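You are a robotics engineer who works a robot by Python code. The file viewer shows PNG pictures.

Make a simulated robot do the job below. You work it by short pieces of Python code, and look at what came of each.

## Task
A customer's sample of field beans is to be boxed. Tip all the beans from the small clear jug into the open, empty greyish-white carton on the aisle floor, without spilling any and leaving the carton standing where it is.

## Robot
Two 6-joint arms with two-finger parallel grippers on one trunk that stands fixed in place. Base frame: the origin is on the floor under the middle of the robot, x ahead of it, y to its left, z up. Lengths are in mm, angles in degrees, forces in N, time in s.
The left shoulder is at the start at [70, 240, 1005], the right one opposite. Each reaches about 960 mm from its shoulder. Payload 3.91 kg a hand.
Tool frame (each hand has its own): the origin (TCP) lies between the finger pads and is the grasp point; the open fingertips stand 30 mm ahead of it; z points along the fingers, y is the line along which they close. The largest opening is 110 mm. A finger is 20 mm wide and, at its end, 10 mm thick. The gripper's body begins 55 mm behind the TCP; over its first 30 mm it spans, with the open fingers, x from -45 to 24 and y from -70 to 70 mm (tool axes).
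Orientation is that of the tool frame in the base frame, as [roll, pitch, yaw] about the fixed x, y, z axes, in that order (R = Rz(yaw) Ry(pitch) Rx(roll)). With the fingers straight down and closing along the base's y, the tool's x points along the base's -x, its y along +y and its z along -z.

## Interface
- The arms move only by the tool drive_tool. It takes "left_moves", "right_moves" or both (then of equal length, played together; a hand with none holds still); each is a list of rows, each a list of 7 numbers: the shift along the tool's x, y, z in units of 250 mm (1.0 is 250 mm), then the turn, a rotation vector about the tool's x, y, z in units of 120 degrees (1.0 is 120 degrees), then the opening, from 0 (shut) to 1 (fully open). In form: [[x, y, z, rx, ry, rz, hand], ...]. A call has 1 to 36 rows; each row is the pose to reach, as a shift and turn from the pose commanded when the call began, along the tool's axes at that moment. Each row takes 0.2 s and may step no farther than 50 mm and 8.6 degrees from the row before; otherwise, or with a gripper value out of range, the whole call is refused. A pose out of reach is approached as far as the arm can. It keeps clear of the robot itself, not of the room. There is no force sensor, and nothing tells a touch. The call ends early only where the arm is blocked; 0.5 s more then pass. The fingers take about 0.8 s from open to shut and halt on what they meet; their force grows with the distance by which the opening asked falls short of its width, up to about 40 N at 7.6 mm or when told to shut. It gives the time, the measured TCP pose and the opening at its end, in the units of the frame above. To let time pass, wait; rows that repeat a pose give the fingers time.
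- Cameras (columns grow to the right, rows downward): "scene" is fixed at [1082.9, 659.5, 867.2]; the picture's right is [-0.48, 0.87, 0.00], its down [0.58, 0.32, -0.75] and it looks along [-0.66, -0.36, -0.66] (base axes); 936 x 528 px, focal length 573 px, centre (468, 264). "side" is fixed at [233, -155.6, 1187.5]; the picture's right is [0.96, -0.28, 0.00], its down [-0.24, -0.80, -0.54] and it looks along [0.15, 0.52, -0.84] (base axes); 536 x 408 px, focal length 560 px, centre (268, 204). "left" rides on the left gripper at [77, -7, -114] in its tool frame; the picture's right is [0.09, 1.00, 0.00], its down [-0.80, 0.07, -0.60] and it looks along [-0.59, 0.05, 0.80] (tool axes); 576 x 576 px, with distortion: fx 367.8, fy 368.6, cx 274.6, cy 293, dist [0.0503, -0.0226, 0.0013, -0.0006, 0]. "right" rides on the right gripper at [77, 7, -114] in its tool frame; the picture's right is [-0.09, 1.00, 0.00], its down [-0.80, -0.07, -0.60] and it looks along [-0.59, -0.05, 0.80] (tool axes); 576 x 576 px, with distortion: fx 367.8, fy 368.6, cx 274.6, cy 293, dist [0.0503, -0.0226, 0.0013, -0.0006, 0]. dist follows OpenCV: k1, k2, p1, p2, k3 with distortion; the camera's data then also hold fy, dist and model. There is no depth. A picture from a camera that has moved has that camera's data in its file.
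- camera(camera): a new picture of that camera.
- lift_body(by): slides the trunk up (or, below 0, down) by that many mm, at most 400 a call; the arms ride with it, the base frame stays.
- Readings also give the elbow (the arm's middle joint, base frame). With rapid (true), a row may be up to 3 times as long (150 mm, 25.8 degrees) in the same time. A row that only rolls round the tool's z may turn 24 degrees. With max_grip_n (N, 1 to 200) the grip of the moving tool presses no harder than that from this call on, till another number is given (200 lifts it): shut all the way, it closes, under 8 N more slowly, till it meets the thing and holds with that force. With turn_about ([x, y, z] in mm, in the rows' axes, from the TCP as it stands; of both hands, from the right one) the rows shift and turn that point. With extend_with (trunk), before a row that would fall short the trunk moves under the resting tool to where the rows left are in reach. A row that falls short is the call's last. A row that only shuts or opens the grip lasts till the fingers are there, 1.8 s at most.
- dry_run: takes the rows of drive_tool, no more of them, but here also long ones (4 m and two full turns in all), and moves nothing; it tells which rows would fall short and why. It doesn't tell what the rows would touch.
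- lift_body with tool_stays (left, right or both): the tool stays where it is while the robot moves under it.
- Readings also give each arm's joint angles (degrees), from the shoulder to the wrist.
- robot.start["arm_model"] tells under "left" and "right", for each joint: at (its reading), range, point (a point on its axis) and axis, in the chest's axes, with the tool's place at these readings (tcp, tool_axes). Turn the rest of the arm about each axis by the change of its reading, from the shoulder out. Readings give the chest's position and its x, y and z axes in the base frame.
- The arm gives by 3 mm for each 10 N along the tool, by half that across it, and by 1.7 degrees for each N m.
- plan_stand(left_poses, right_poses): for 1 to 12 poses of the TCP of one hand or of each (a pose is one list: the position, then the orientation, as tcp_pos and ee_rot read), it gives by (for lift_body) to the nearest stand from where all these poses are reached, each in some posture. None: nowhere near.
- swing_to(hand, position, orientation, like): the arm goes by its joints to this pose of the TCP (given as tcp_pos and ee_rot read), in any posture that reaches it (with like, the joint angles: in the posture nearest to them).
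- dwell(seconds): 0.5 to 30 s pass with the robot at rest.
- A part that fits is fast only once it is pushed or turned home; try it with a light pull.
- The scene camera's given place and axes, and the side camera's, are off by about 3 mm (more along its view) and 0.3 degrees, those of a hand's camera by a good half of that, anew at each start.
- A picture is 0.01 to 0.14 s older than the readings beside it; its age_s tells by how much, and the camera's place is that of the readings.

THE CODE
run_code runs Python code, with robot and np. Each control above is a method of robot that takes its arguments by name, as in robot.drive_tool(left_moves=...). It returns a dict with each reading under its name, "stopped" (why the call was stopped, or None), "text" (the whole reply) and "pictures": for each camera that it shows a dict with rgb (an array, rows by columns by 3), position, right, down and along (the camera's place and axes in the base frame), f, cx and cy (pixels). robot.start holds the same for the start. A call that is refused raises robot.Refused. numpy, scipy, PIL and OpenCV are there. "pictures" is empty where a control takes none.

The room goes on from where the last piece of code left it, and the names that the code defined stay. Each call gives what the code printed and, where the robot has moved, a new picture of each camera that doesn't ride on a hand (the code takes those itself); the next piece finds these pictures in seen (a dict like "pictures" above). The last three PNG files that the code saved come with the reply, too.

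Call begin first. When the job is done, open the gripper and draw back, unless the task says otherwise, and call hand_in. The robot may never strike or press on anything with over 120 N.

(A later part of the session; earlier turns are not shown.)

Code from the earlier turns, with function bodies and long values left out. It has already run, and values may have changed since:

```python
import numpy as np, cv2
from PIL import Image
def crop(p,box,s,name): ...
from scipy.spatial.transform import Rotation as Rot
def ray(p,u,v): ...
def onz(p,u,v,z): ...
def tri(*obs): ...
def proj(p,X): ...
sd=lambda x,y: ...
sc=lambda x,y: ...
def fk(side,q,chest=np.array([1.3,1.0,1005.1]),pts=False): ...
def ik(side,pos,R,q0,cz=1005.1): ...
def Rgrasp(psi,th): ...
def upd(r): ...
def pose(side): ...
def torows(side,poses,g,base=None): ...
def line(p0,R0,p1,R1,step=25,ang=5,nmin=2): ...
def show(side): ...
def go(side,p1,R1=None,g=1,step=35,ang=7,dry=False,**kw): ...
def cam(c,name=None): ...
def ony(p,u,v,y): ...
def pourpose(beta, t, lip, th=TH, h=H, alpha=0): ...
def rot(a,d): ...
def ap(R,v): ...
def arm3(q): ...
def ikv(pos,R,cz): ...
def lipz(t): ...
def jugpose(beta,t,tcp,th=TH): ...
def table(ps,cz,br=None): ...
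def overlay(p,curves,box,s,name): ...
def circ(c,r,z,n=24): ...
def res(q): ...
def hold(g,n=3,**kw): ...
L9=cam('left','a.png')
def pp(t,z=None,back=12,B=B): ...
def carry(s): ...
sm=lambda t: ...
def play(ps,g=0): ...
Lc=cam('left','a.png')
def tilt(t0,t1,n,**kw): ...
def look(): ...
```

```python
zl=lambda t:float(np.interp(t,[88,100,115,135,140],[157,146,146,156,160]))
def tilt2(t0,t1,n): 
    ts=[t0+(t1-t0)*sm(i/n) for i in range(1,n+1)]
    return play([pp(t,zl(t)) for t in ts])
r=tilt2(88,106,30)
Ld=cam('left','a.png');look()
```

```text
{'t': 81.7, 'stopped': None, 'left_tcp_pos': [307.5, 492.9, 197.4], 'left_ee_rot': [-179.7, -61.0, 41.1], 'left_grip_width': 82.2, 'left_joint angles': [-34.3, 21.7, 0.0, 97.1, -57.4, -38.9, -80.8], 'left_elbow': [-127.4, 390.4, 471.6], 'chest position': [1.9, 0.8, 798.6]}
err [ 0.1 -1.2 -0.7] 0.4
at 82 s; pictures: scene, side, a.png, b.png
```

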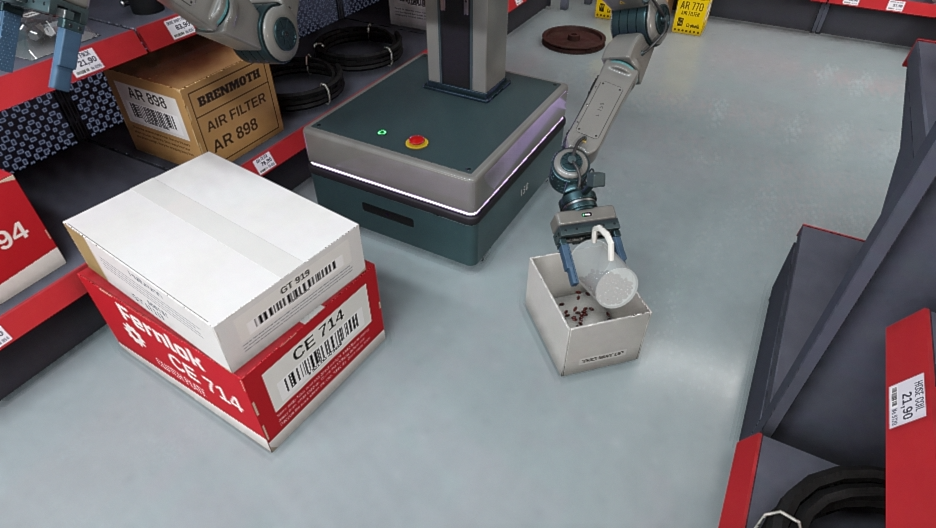

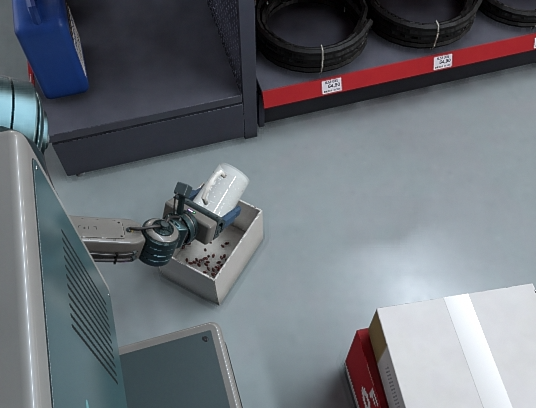

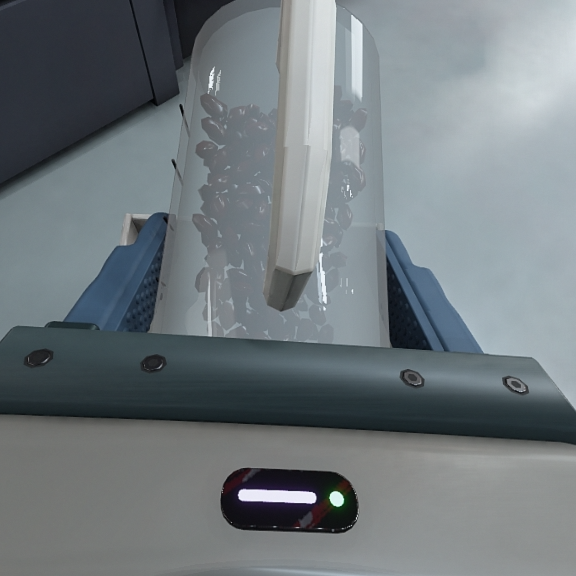

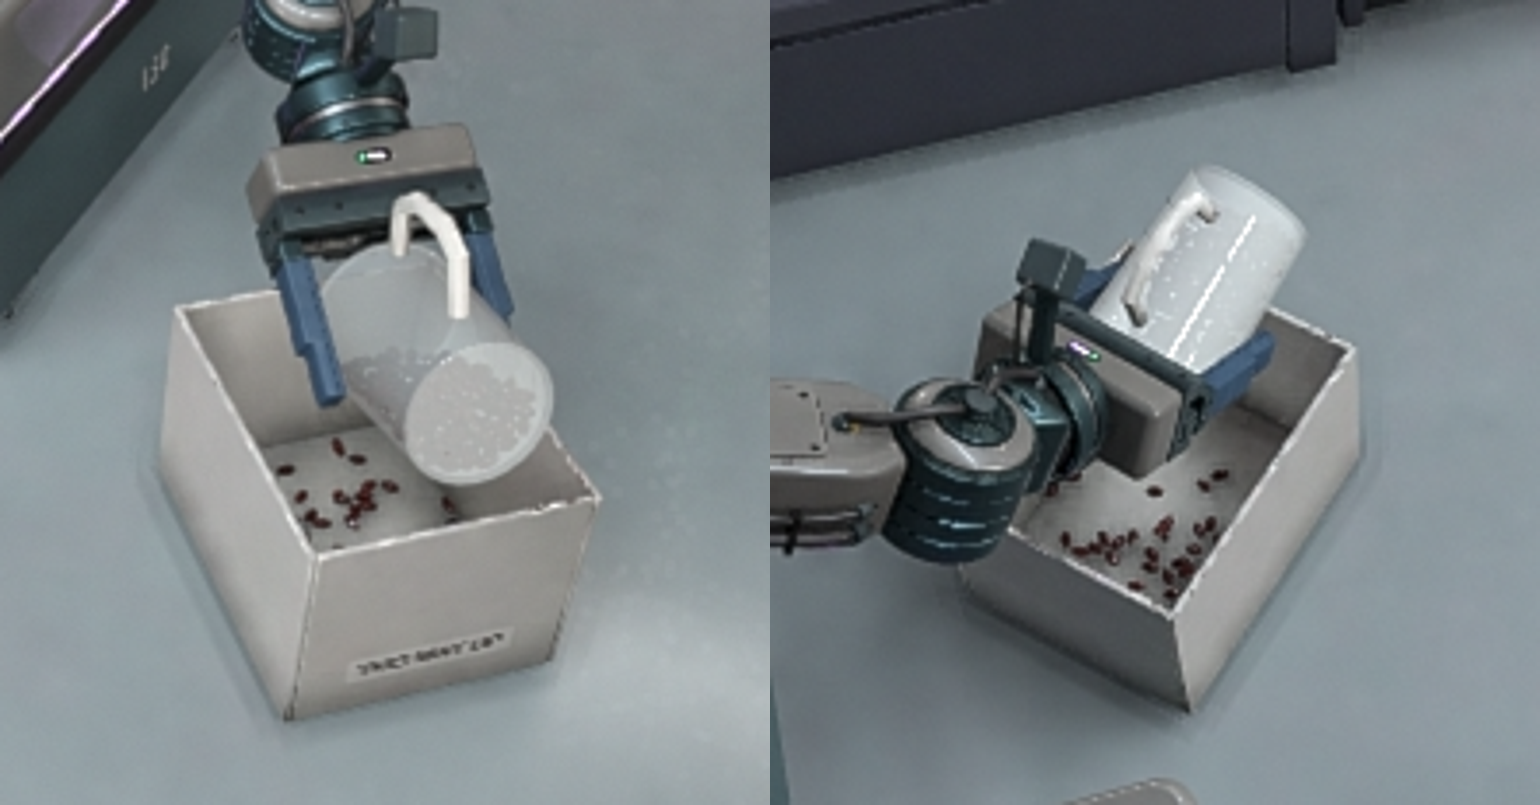

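```python
r=upd(robot.dwell(seconds=1))
r=tilt2(106,122,28)
r=upd(robot.dwell(seconds=1))
Ld=cam('left','a.png');look()
```

```text
{'t': 89.9, 'stopped': None, 'left_tcp_pos': [295.2, 485.9, 201.9], 'left_ee_rot': [-178.9, -77.3, 39.7], 'left_grip_width': 82.0, 'left_joint angles': [-33.9, 16.7, 0.0, 89.7, -93.6, -42.9, -52.8], 'left_elbow': [-131.9, 360.3, 463.4], 'chest position': [1.8, 0.7, 798.6]}
err [-1.1  1.5 -0.7] 0.4
at 91 s; pictures: scene, side, a.png, b.png
```

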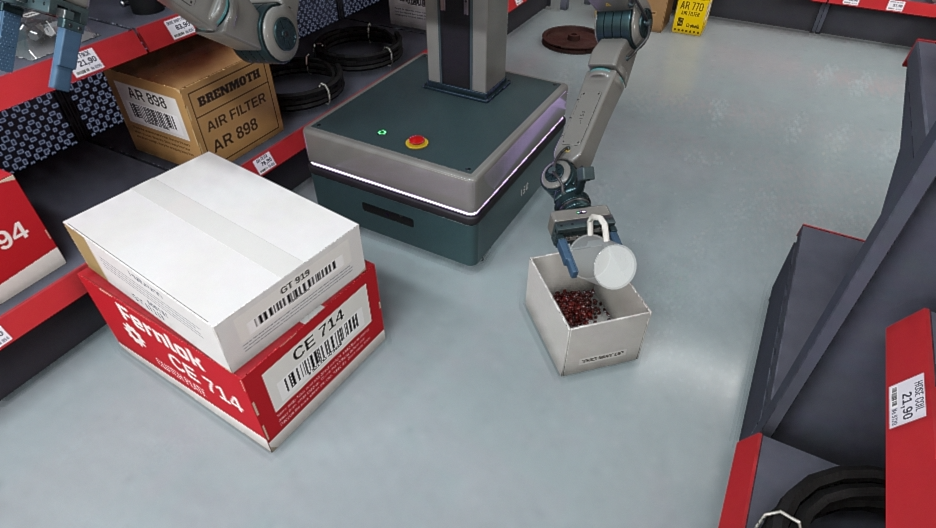

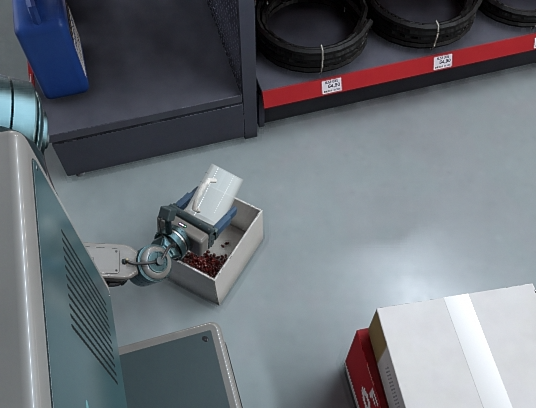

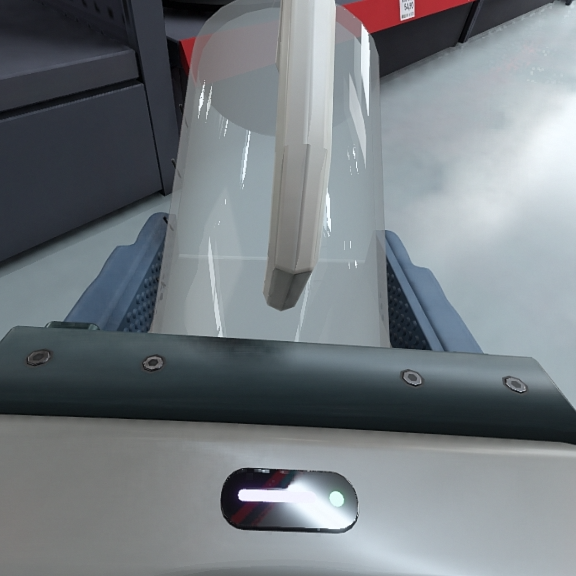

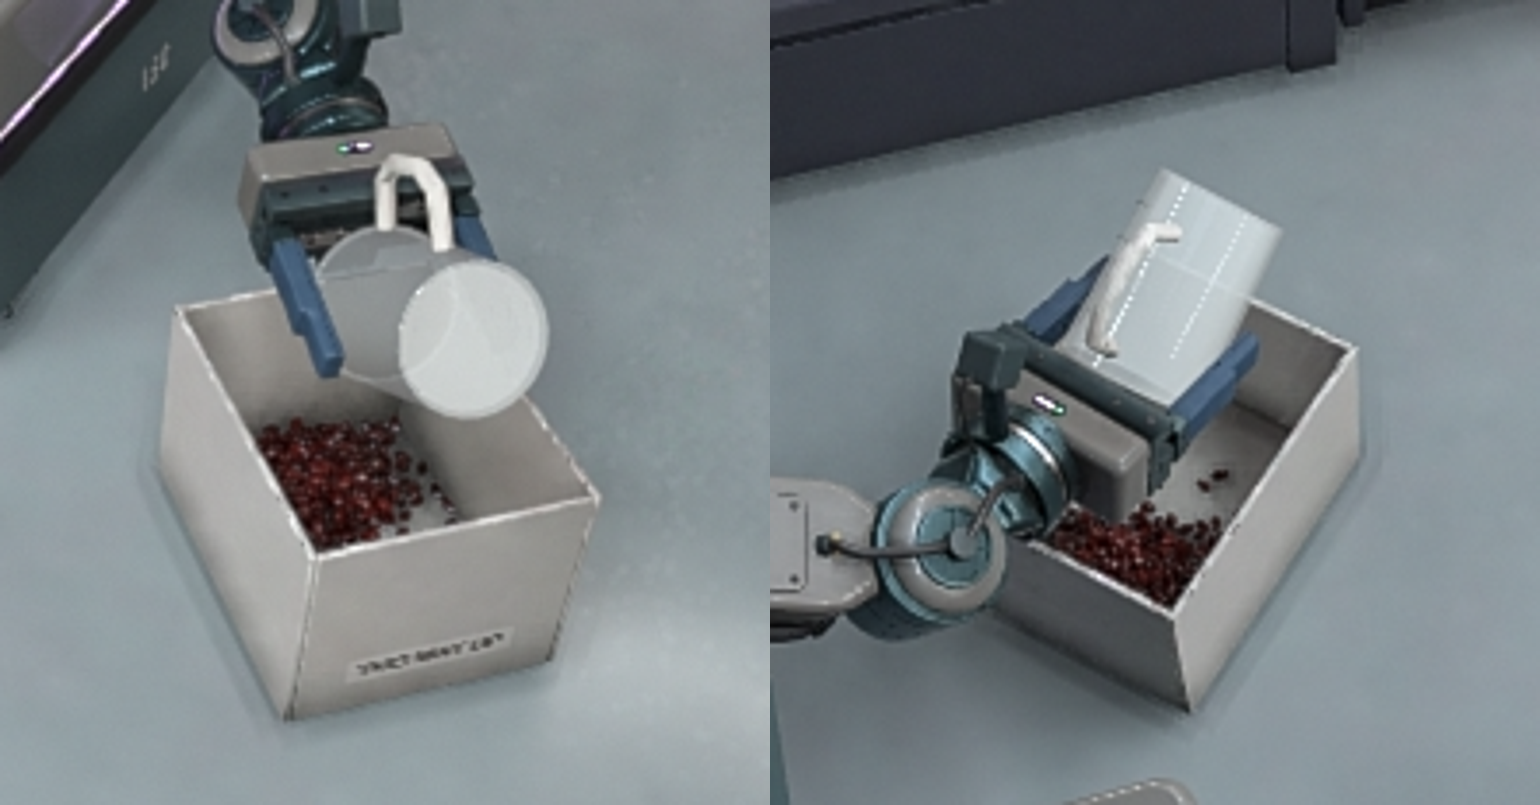

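```python
r=tilt2(122,132,8)
r=upd(robot.dwell(seconds=1))
ts=[132+(30-132)*sm(i/34) for i in range(1,35)]
r=play([pp(t,max(165+111*np.cos(np.radians(t)),float(np.interp(t,[90,132],[172,156])))) for t in ts])
Ld=cam('left','a.png');look()
```

```text
{'t': 93.1, 'stopped': None, 'left_tcp_pos': [289.2, 477.5, 205.9], 'left_ee_rot': [170.6, -87.2, 50.6], 'left_grip_width': 82.0, 'left_joint angles': [-32.4, 13.9, 0.0, 84.4, -109.5, -50.3, -40.2], 'left_elbow': [-126.9, 339.7, 452.2], 'chest position': [1.8, 0.6, 798.6]}
err [-0.1 -0.9 -0.3] 0.6
{'t': 101.3, 'stopped': None, 'left_tcp_pos': [338.8, 522.0, 262.9], 'left_ee_rot': [-179.9, 15.0, 41.1], 'left_grip_width': 82.0, 'left_joint angles': [-13.7, 49.3, 0.0, 93.0, 58.8, -89.2, -137.7], 'left_elbow': [24.2, 552.8, 534.0], 'chest position': [2.3, 1.2, 798.6]}
err [-0.4  0.2 -0.1] 0.1
at 101 s; pictures: scene, side, a.png, b.png
```

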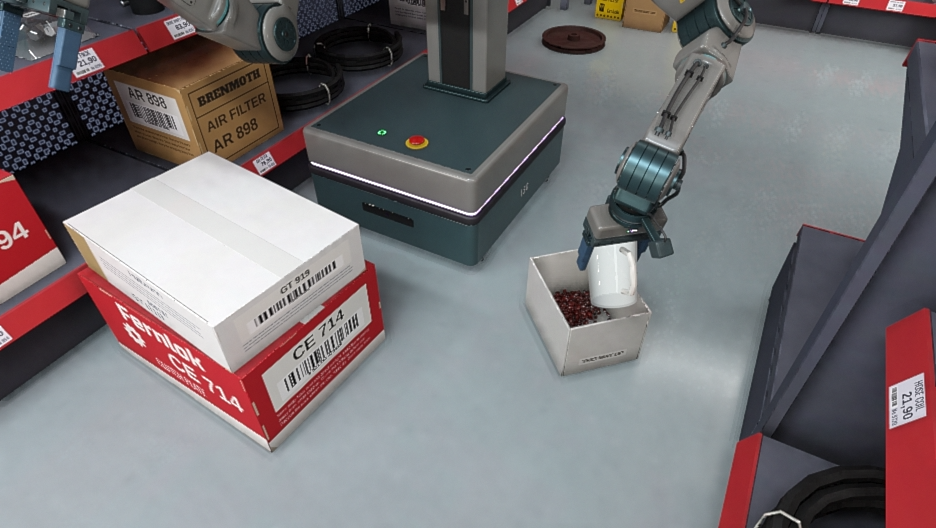

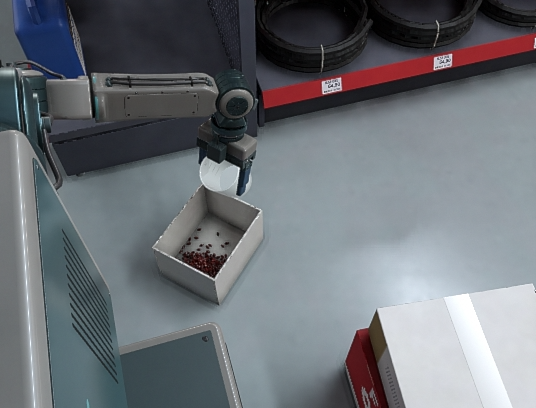

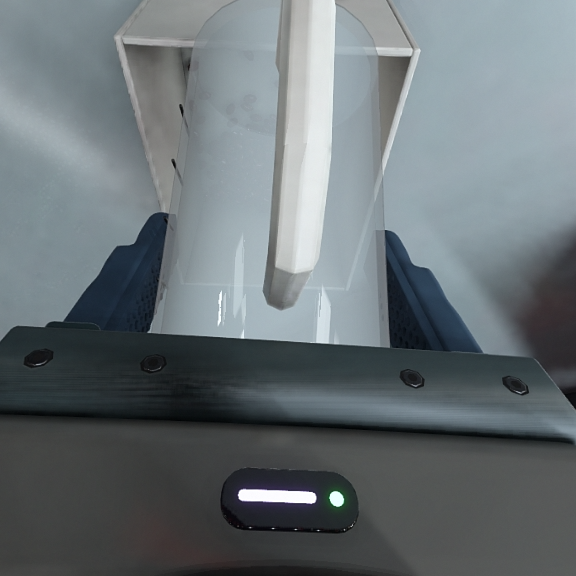

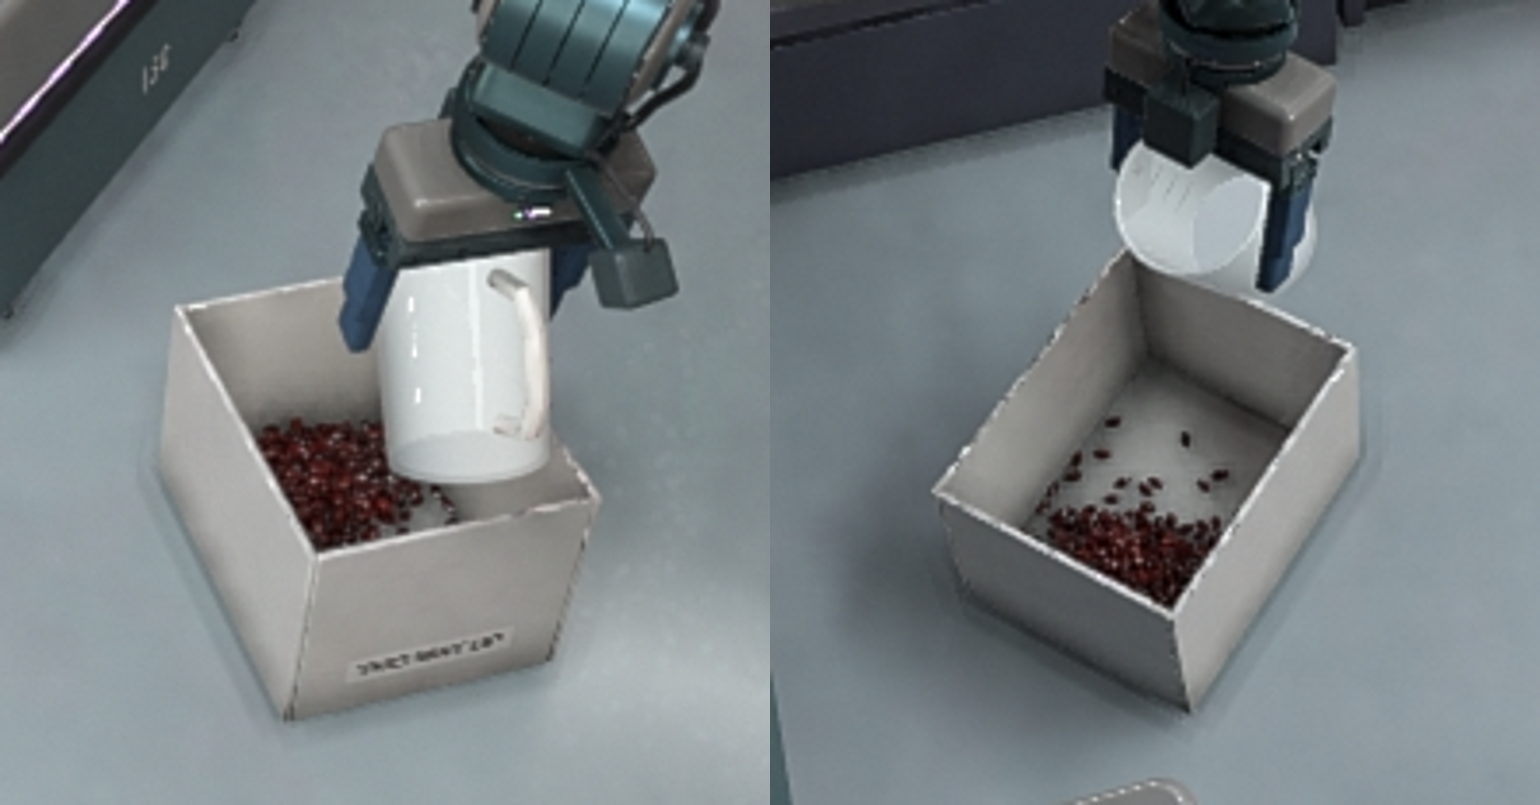

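```python
r=play([carry(1-sm(i/36)) for i in range(1,37)])
if not r['stopped']:
    r=upd(robot.lift_body(by=-93));show('left')
    PL=np.array([745.,375.5,86.])
    r=go('left',PL+[0,0,25],Rgrasp(6.7,45),g=0,step=20,ang=4)
Le=cam('left')
Image.fromarray(np.hstack([x['rgb'][:380,130:430] for x in (L9,Le)])).resize((1200,760)).save('a.png')
```

```text
{'t': 108.7, 'stopped': None, 'left_tcp_pos': [642.0, 387.1, 282.2], 'left_ee_rot': [179.8, 32.6, -173.2], 'left_grip_width': 82.0, 'left_joint angles': [13.2, 16.6, 0.0, 83.2, 13.2, -63.9, 5.3], 'left_elbow': [177.4, 354.3, 421.2], 'chest position': [3.5, -0.2, 798.8]}
err [ 0.6 -2.  -1.1] 0.4
{'t': 110.5, 'stopped': None, 'left_tcp_pos': [643.1, 386.6, 189.2], 'left_ee_rot': [179.8, 32.6, -173.2], 'left_grip_width': 82.0, 'left_joint angles': [13.3, 16.5, 0.0, 83.2, 13.1, -63.9, 5.4], 'left_elbow': [178.8, 356.8, 330.0], 'chest position': [2.9, -0.5, 706.7]}
{'t': 113.0, 'stopped': None, 'left_tcp_pos': [742.9, 376.7, 110.3], 'left_ee_rot': [179.8, 45.2, -173.4], 'left_grip_width': 82.0, 'left_joint angles': [26.5, 10.4, 0.0, 48.8, 9.7, -30.6, -0.4], 'left_elbow': [267.5, 314.5, 353.8], 'chest position': [3.1, -0.6, 706.6]}
at 113 s; pictures: scene, side, a.png
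```

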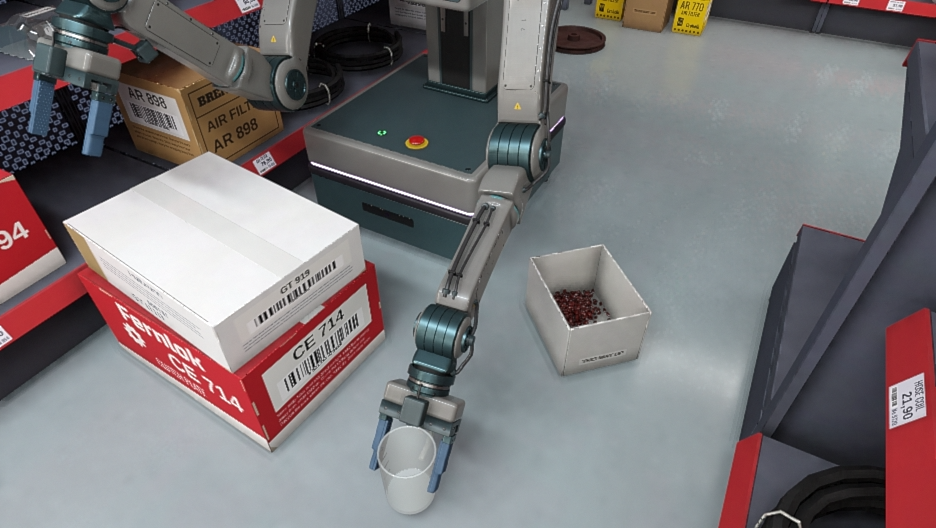

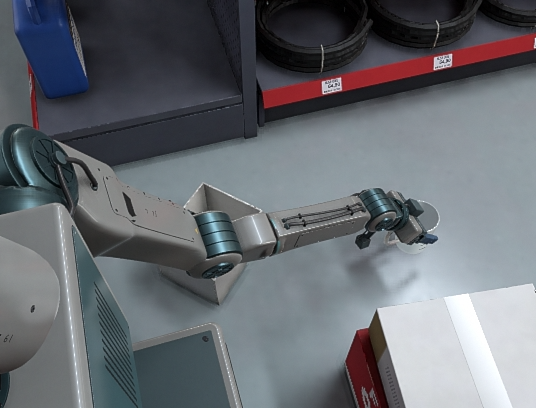

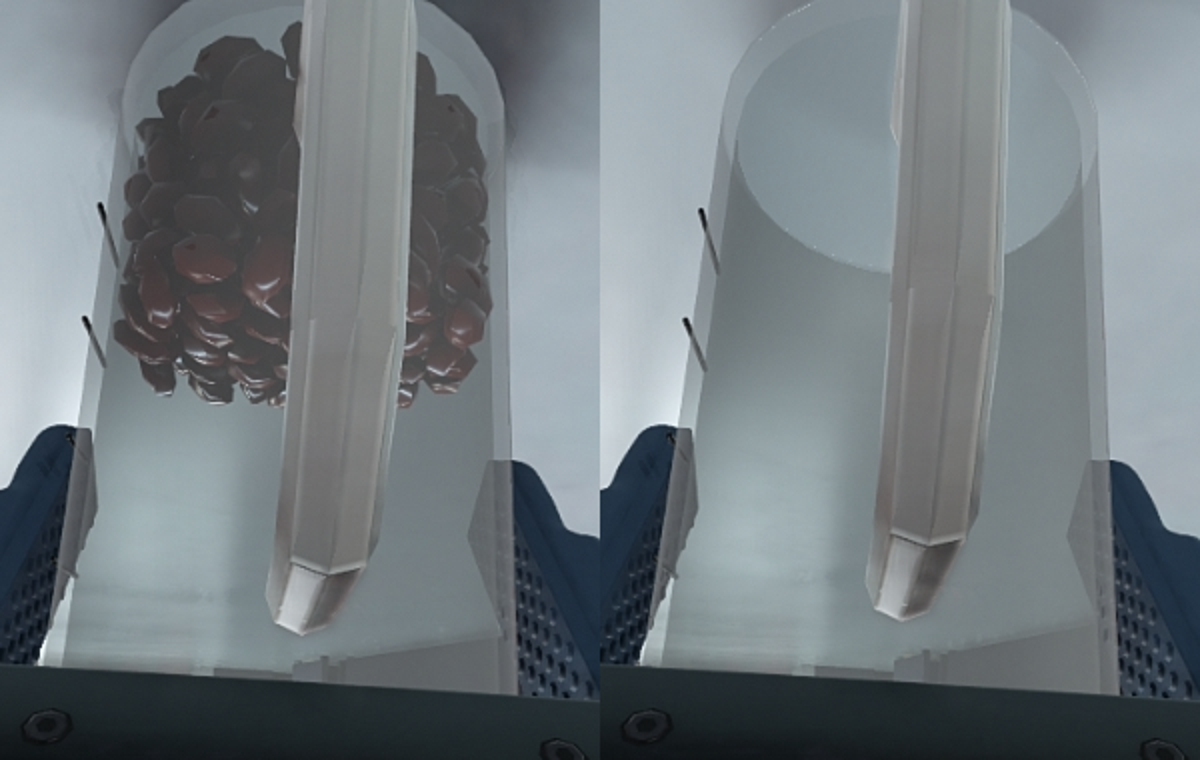

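```python
Rp=Rgrasp(6.7,46.8)
r=go('left',PL+[0,0,8],Rp,g=0,step=6,ang=3)
r=go('left',PL+[0,0,-0.5],Rp,g=0,step=2.5,ang=3)
Lf=cam('left')
r=upd(robot.drive_tool(left_moves=[[0,0,0,0,0,0,g] for g in (.78,.78,.85,.92,1,1)]));show('left')
Lg=cam('left')
Image.fromarray(np.hstack([x['rgb'][:380,130:430] for x in (Le,Lf,Lg)])).resize((1350,570)).save('a.png')
```

```text
{'t': 114.3, 'stopped': None, 'left_tcp_pos': [746.6, 374.0, 94.2], 'left_ee_rot': [-179.7, 43.2, -173.1], 'left_grip_width': 82.0, 'left_joint angles': [28.8, 10.0, 0.0, 43.2, 10.6, -29.1, -1.8], 'left_elbow': [282.0, 311.5, 362.7], 'chest position': [3.1, -0.6, 706.6]}
{'t': 115.6, 'stopped': None, 'left_tcp_pos': [745.5, 376.4, 85.2], 'left_ee_rot': [-179.7, 43.2, -173.1], 'left_grip_width': 82.0, 'left_joint angles': [29.3, 10.0, 0.0, 40.9, 11.3, -27.4, -2.6], 'left_elbow': [284.0, 314.3, 365.3], 'chest position': [3.1, -0.5, 706.6]}
{'t': 117.4, 'stopped': None, 'left_tcp_pos': [745.6, 376.4, 84.7], 'left_ee_rot': [-179.7, 43.2, -173.0], 'left_grip_width': 110.2, 'left_joint angles': [29.5, 10.0, 0.0, 40.6, 11.5, -27.4, -2.8], 'left_elbow': [285.7, 311.2, 364.0], 'chest position': [3.0, -0.6, 706.6]}
at 117 s; pictures: scene, side, a.png
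```

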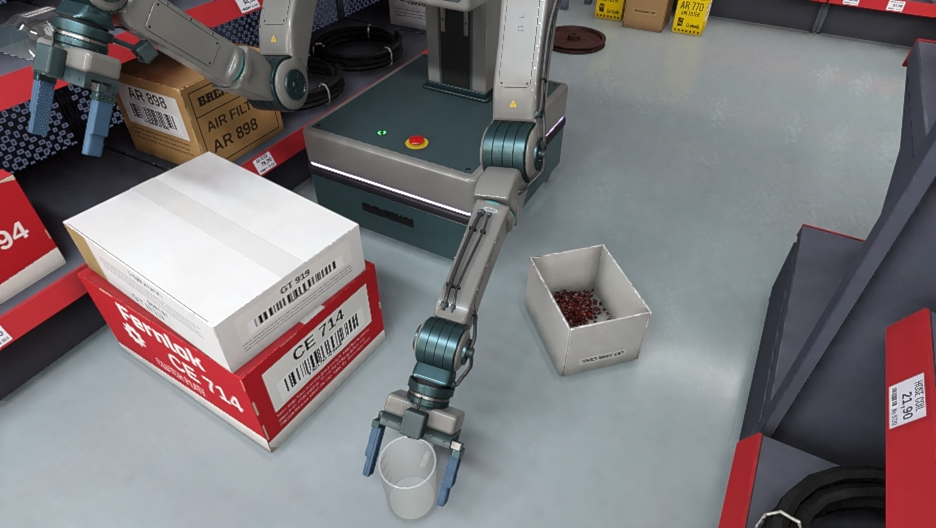

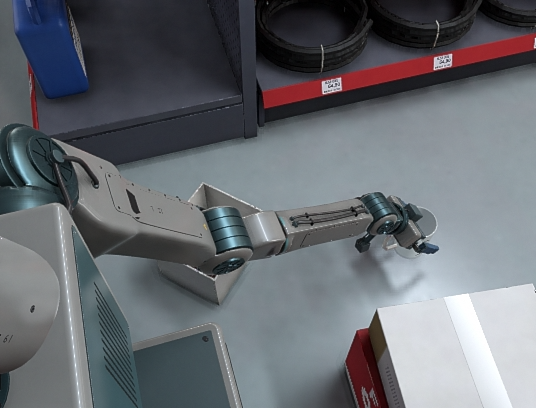

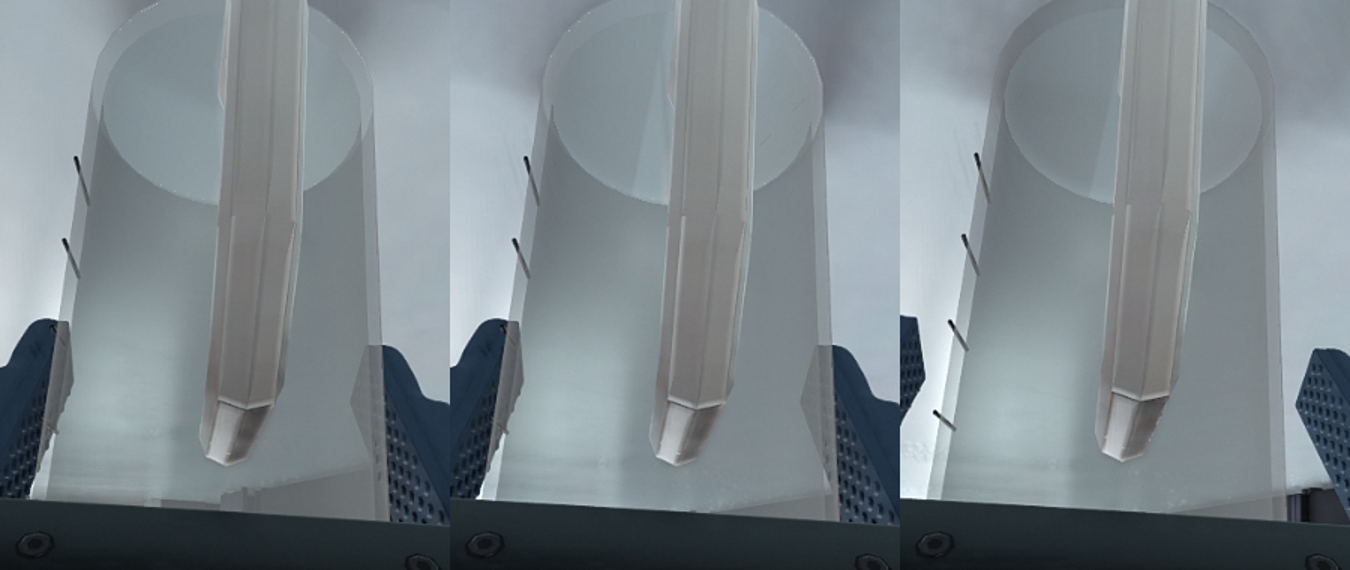

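```python
p,R=pose('left')
r=go('left',p-100*R[:,2],R,g=1,step=15)
r=go('left',[620,385,270],Rgrasp(7,80),g=1)
Lh=cam('left','a.png')
r=upd(robot.lift_body(by=298));show('left')
r=go('left',[330,470,430],Rgrasp(0,112),g=1,dry=True)
r=go('left',[386,465,433],Rgrasp(0,90),g=1)
Li=cam('left','b.png')
```

```text
{'t': 119.8, 'stopped': None, 'left_tcp_pos': [676.5, 368.9, 159.4], 'left_ee_rot': [-179.7, 43.2, -173.0], 'left_grip_width': 110.2, 'left_joint angles': [14.3, 12.5, 0.0, 74.7, 9.0, -46.1, 4.9], 'left_elbow': [191.4, 329.3, 323.7], 'chest position': [2.8, -0.6, 706.6]}
{'t': 122.0, 'stopped': None, 'left_tcp_pos': [620.6, 384.0, 269.0], 'left_ee_rot': [179.7, 10.0, -173.2], 'left_grip_width': 110.2, 'left_joint angles': [23.1, 18.0, 0.0, 86.6, 16.3, -99.6, 5.4], 'left_elbow': [240.4, 368.3, 352.4], 'chest position': [2.9, -0.5, 706.6]}
{'t': 126.3, 'stopped': None, 'left_tcp_pos': [622.4, 385.2, 566.4], 'left_ee_rot': [179.7, 10.0, -173.2], 'left_grip_width': 110.2, 'left_joint angles': [23.0, 18.1, 0.0, 86.6, 16.4, -99.7, 5.4], 'left_elbow': [240.7, 367.0, 654.1], 'chest position': [3.3, 1.0, 1003.2]}
every row is in reach
{'t': 129.3, 'stopped': None, 'left_tcp_pos': [384.3, 465.5, 434.8], 'left_ee_rot': [-179.9, 0.3, -179.9], 'left_grip_width': 110.2, 'left_joint angles': [-11.1, 35.9, 0.0, 97.7, 35.3, -84.8, 4.6], 'left_elbow': [25.4, 479.6, 674.6], 'chest position': [1.9, 1.8, 1003.1]}
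at 129 s; pictures: scene, side, a.png, b.png
```

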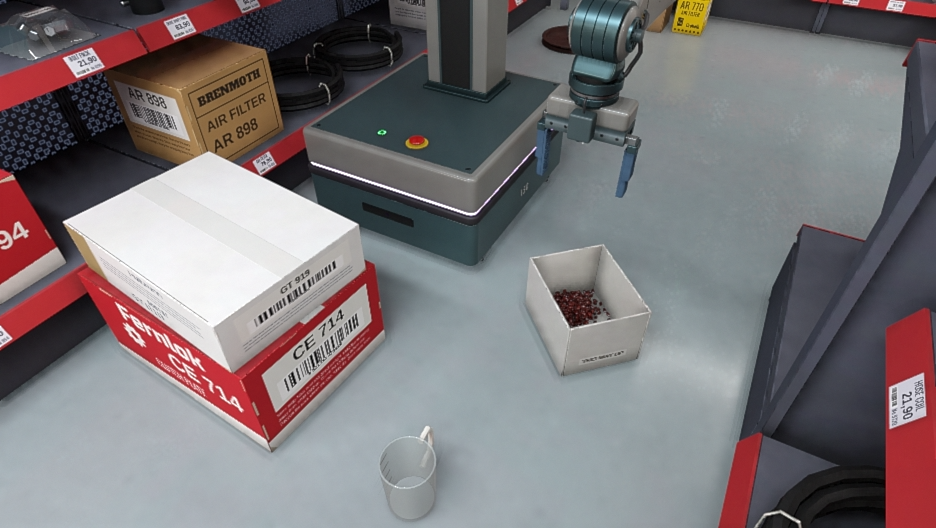

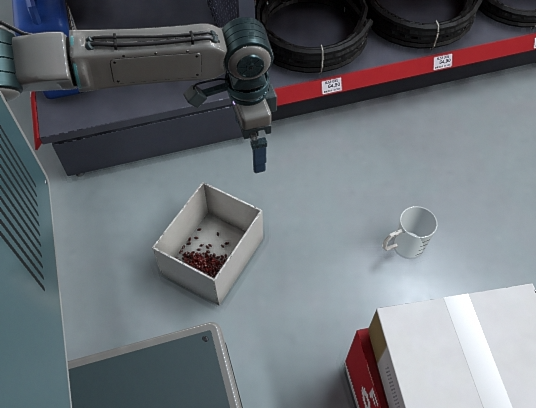

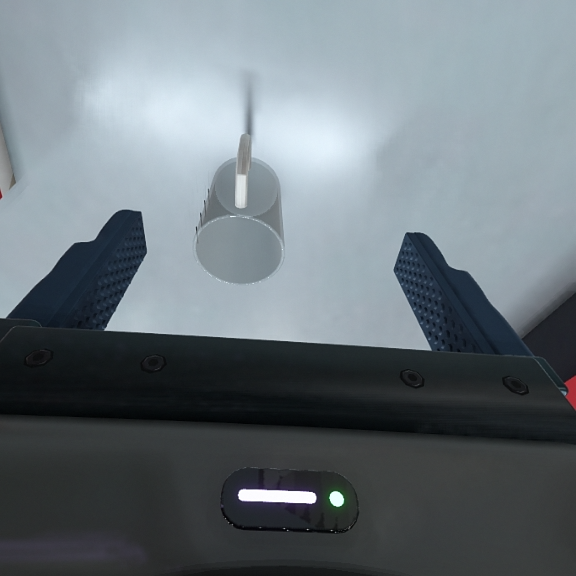

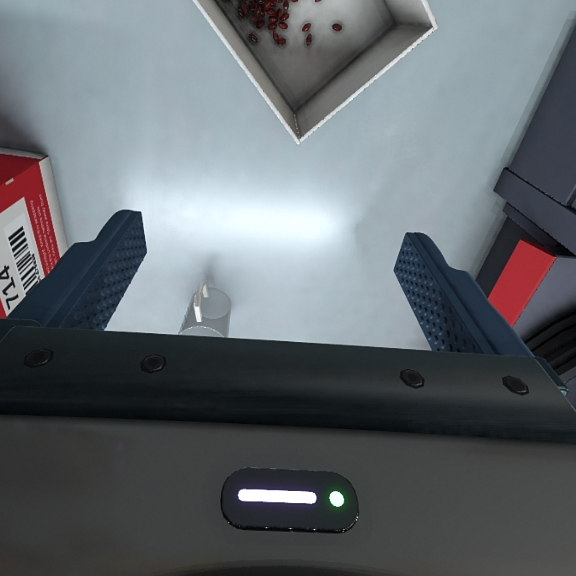

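```python
p0,R0=pose('left')
ps=line(p0,R0,np.array([240.,560,420]),Rgrasp(0,108),35,7)
t=robot.dry_run(left_moves=torows('left',ps,1))['text'];print(t)
table(ps[-1:],1003)
if 'every row' in t:
    r=play(ps,g=1);Lj=cam('left');crop(Lj,(0,0,576,360),2,'a.png')
    r=go('left',p0,R0,g=1)
```

```text
every row is in reach
[240. 560. 420.] [-26.  50.  92.  50. -84.   2.] 0 el [-25. 556. 759.] wr [299. 560. 601.]
{'t': 131.5, 'stopped': None, 'left_tcp_pos': [240.6, 558.4, 419.8], 'left_ee_rot': [-179.9, -18.3, -180.0], 'left_grip_width': 110.2, 'left_joint angles': [-25.7, 50.6, 0.0, 92.8, 50.4, -84.2, 2.2], 'left_elbow': [-25.7, 558.4, 759.0], 'chest position': [1.7, 2.1, 1003.1]}
err [ 0.6 -1.6 -0.2] 0.3
{'t': 134.2, 'stopped': None, 'left_tcp_pos': [383.2, 465.3, 435.5], 'left_ee_rot': [-179.9, 0.3, 180.0], 'left_grip_width': 110.2, 'left_joint angles': [-11.3, 36.2, 0.0, 97.7, 35.6, -84.4, 4.6], 'left_elbow': [26.4, 485.3, 678.2], 'chest position': [2.0, 1.8, 1003.1]}
at 134 s; pictures: scene, side, a.png
```

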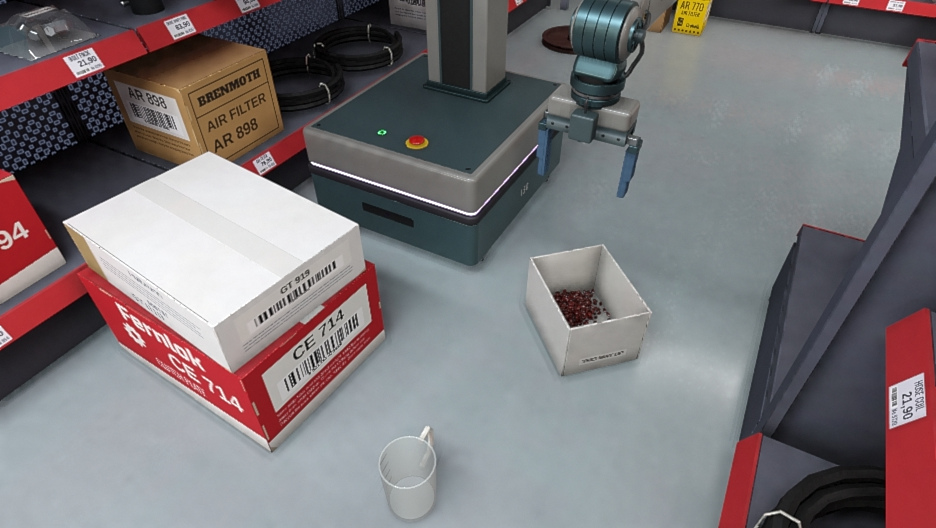

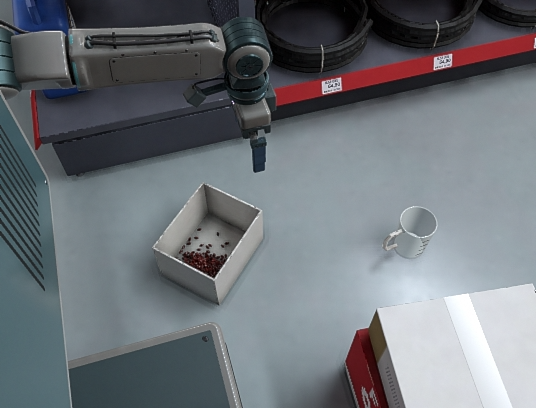

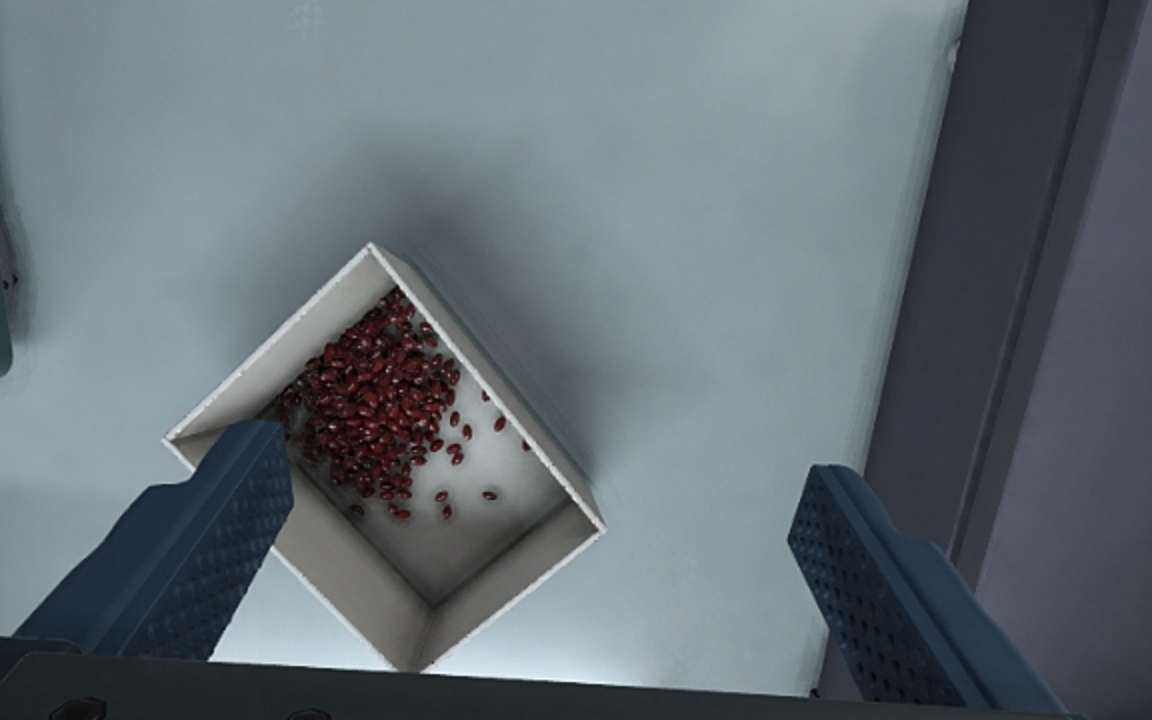

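Request:
hand_in()

```text
Handed in.
```

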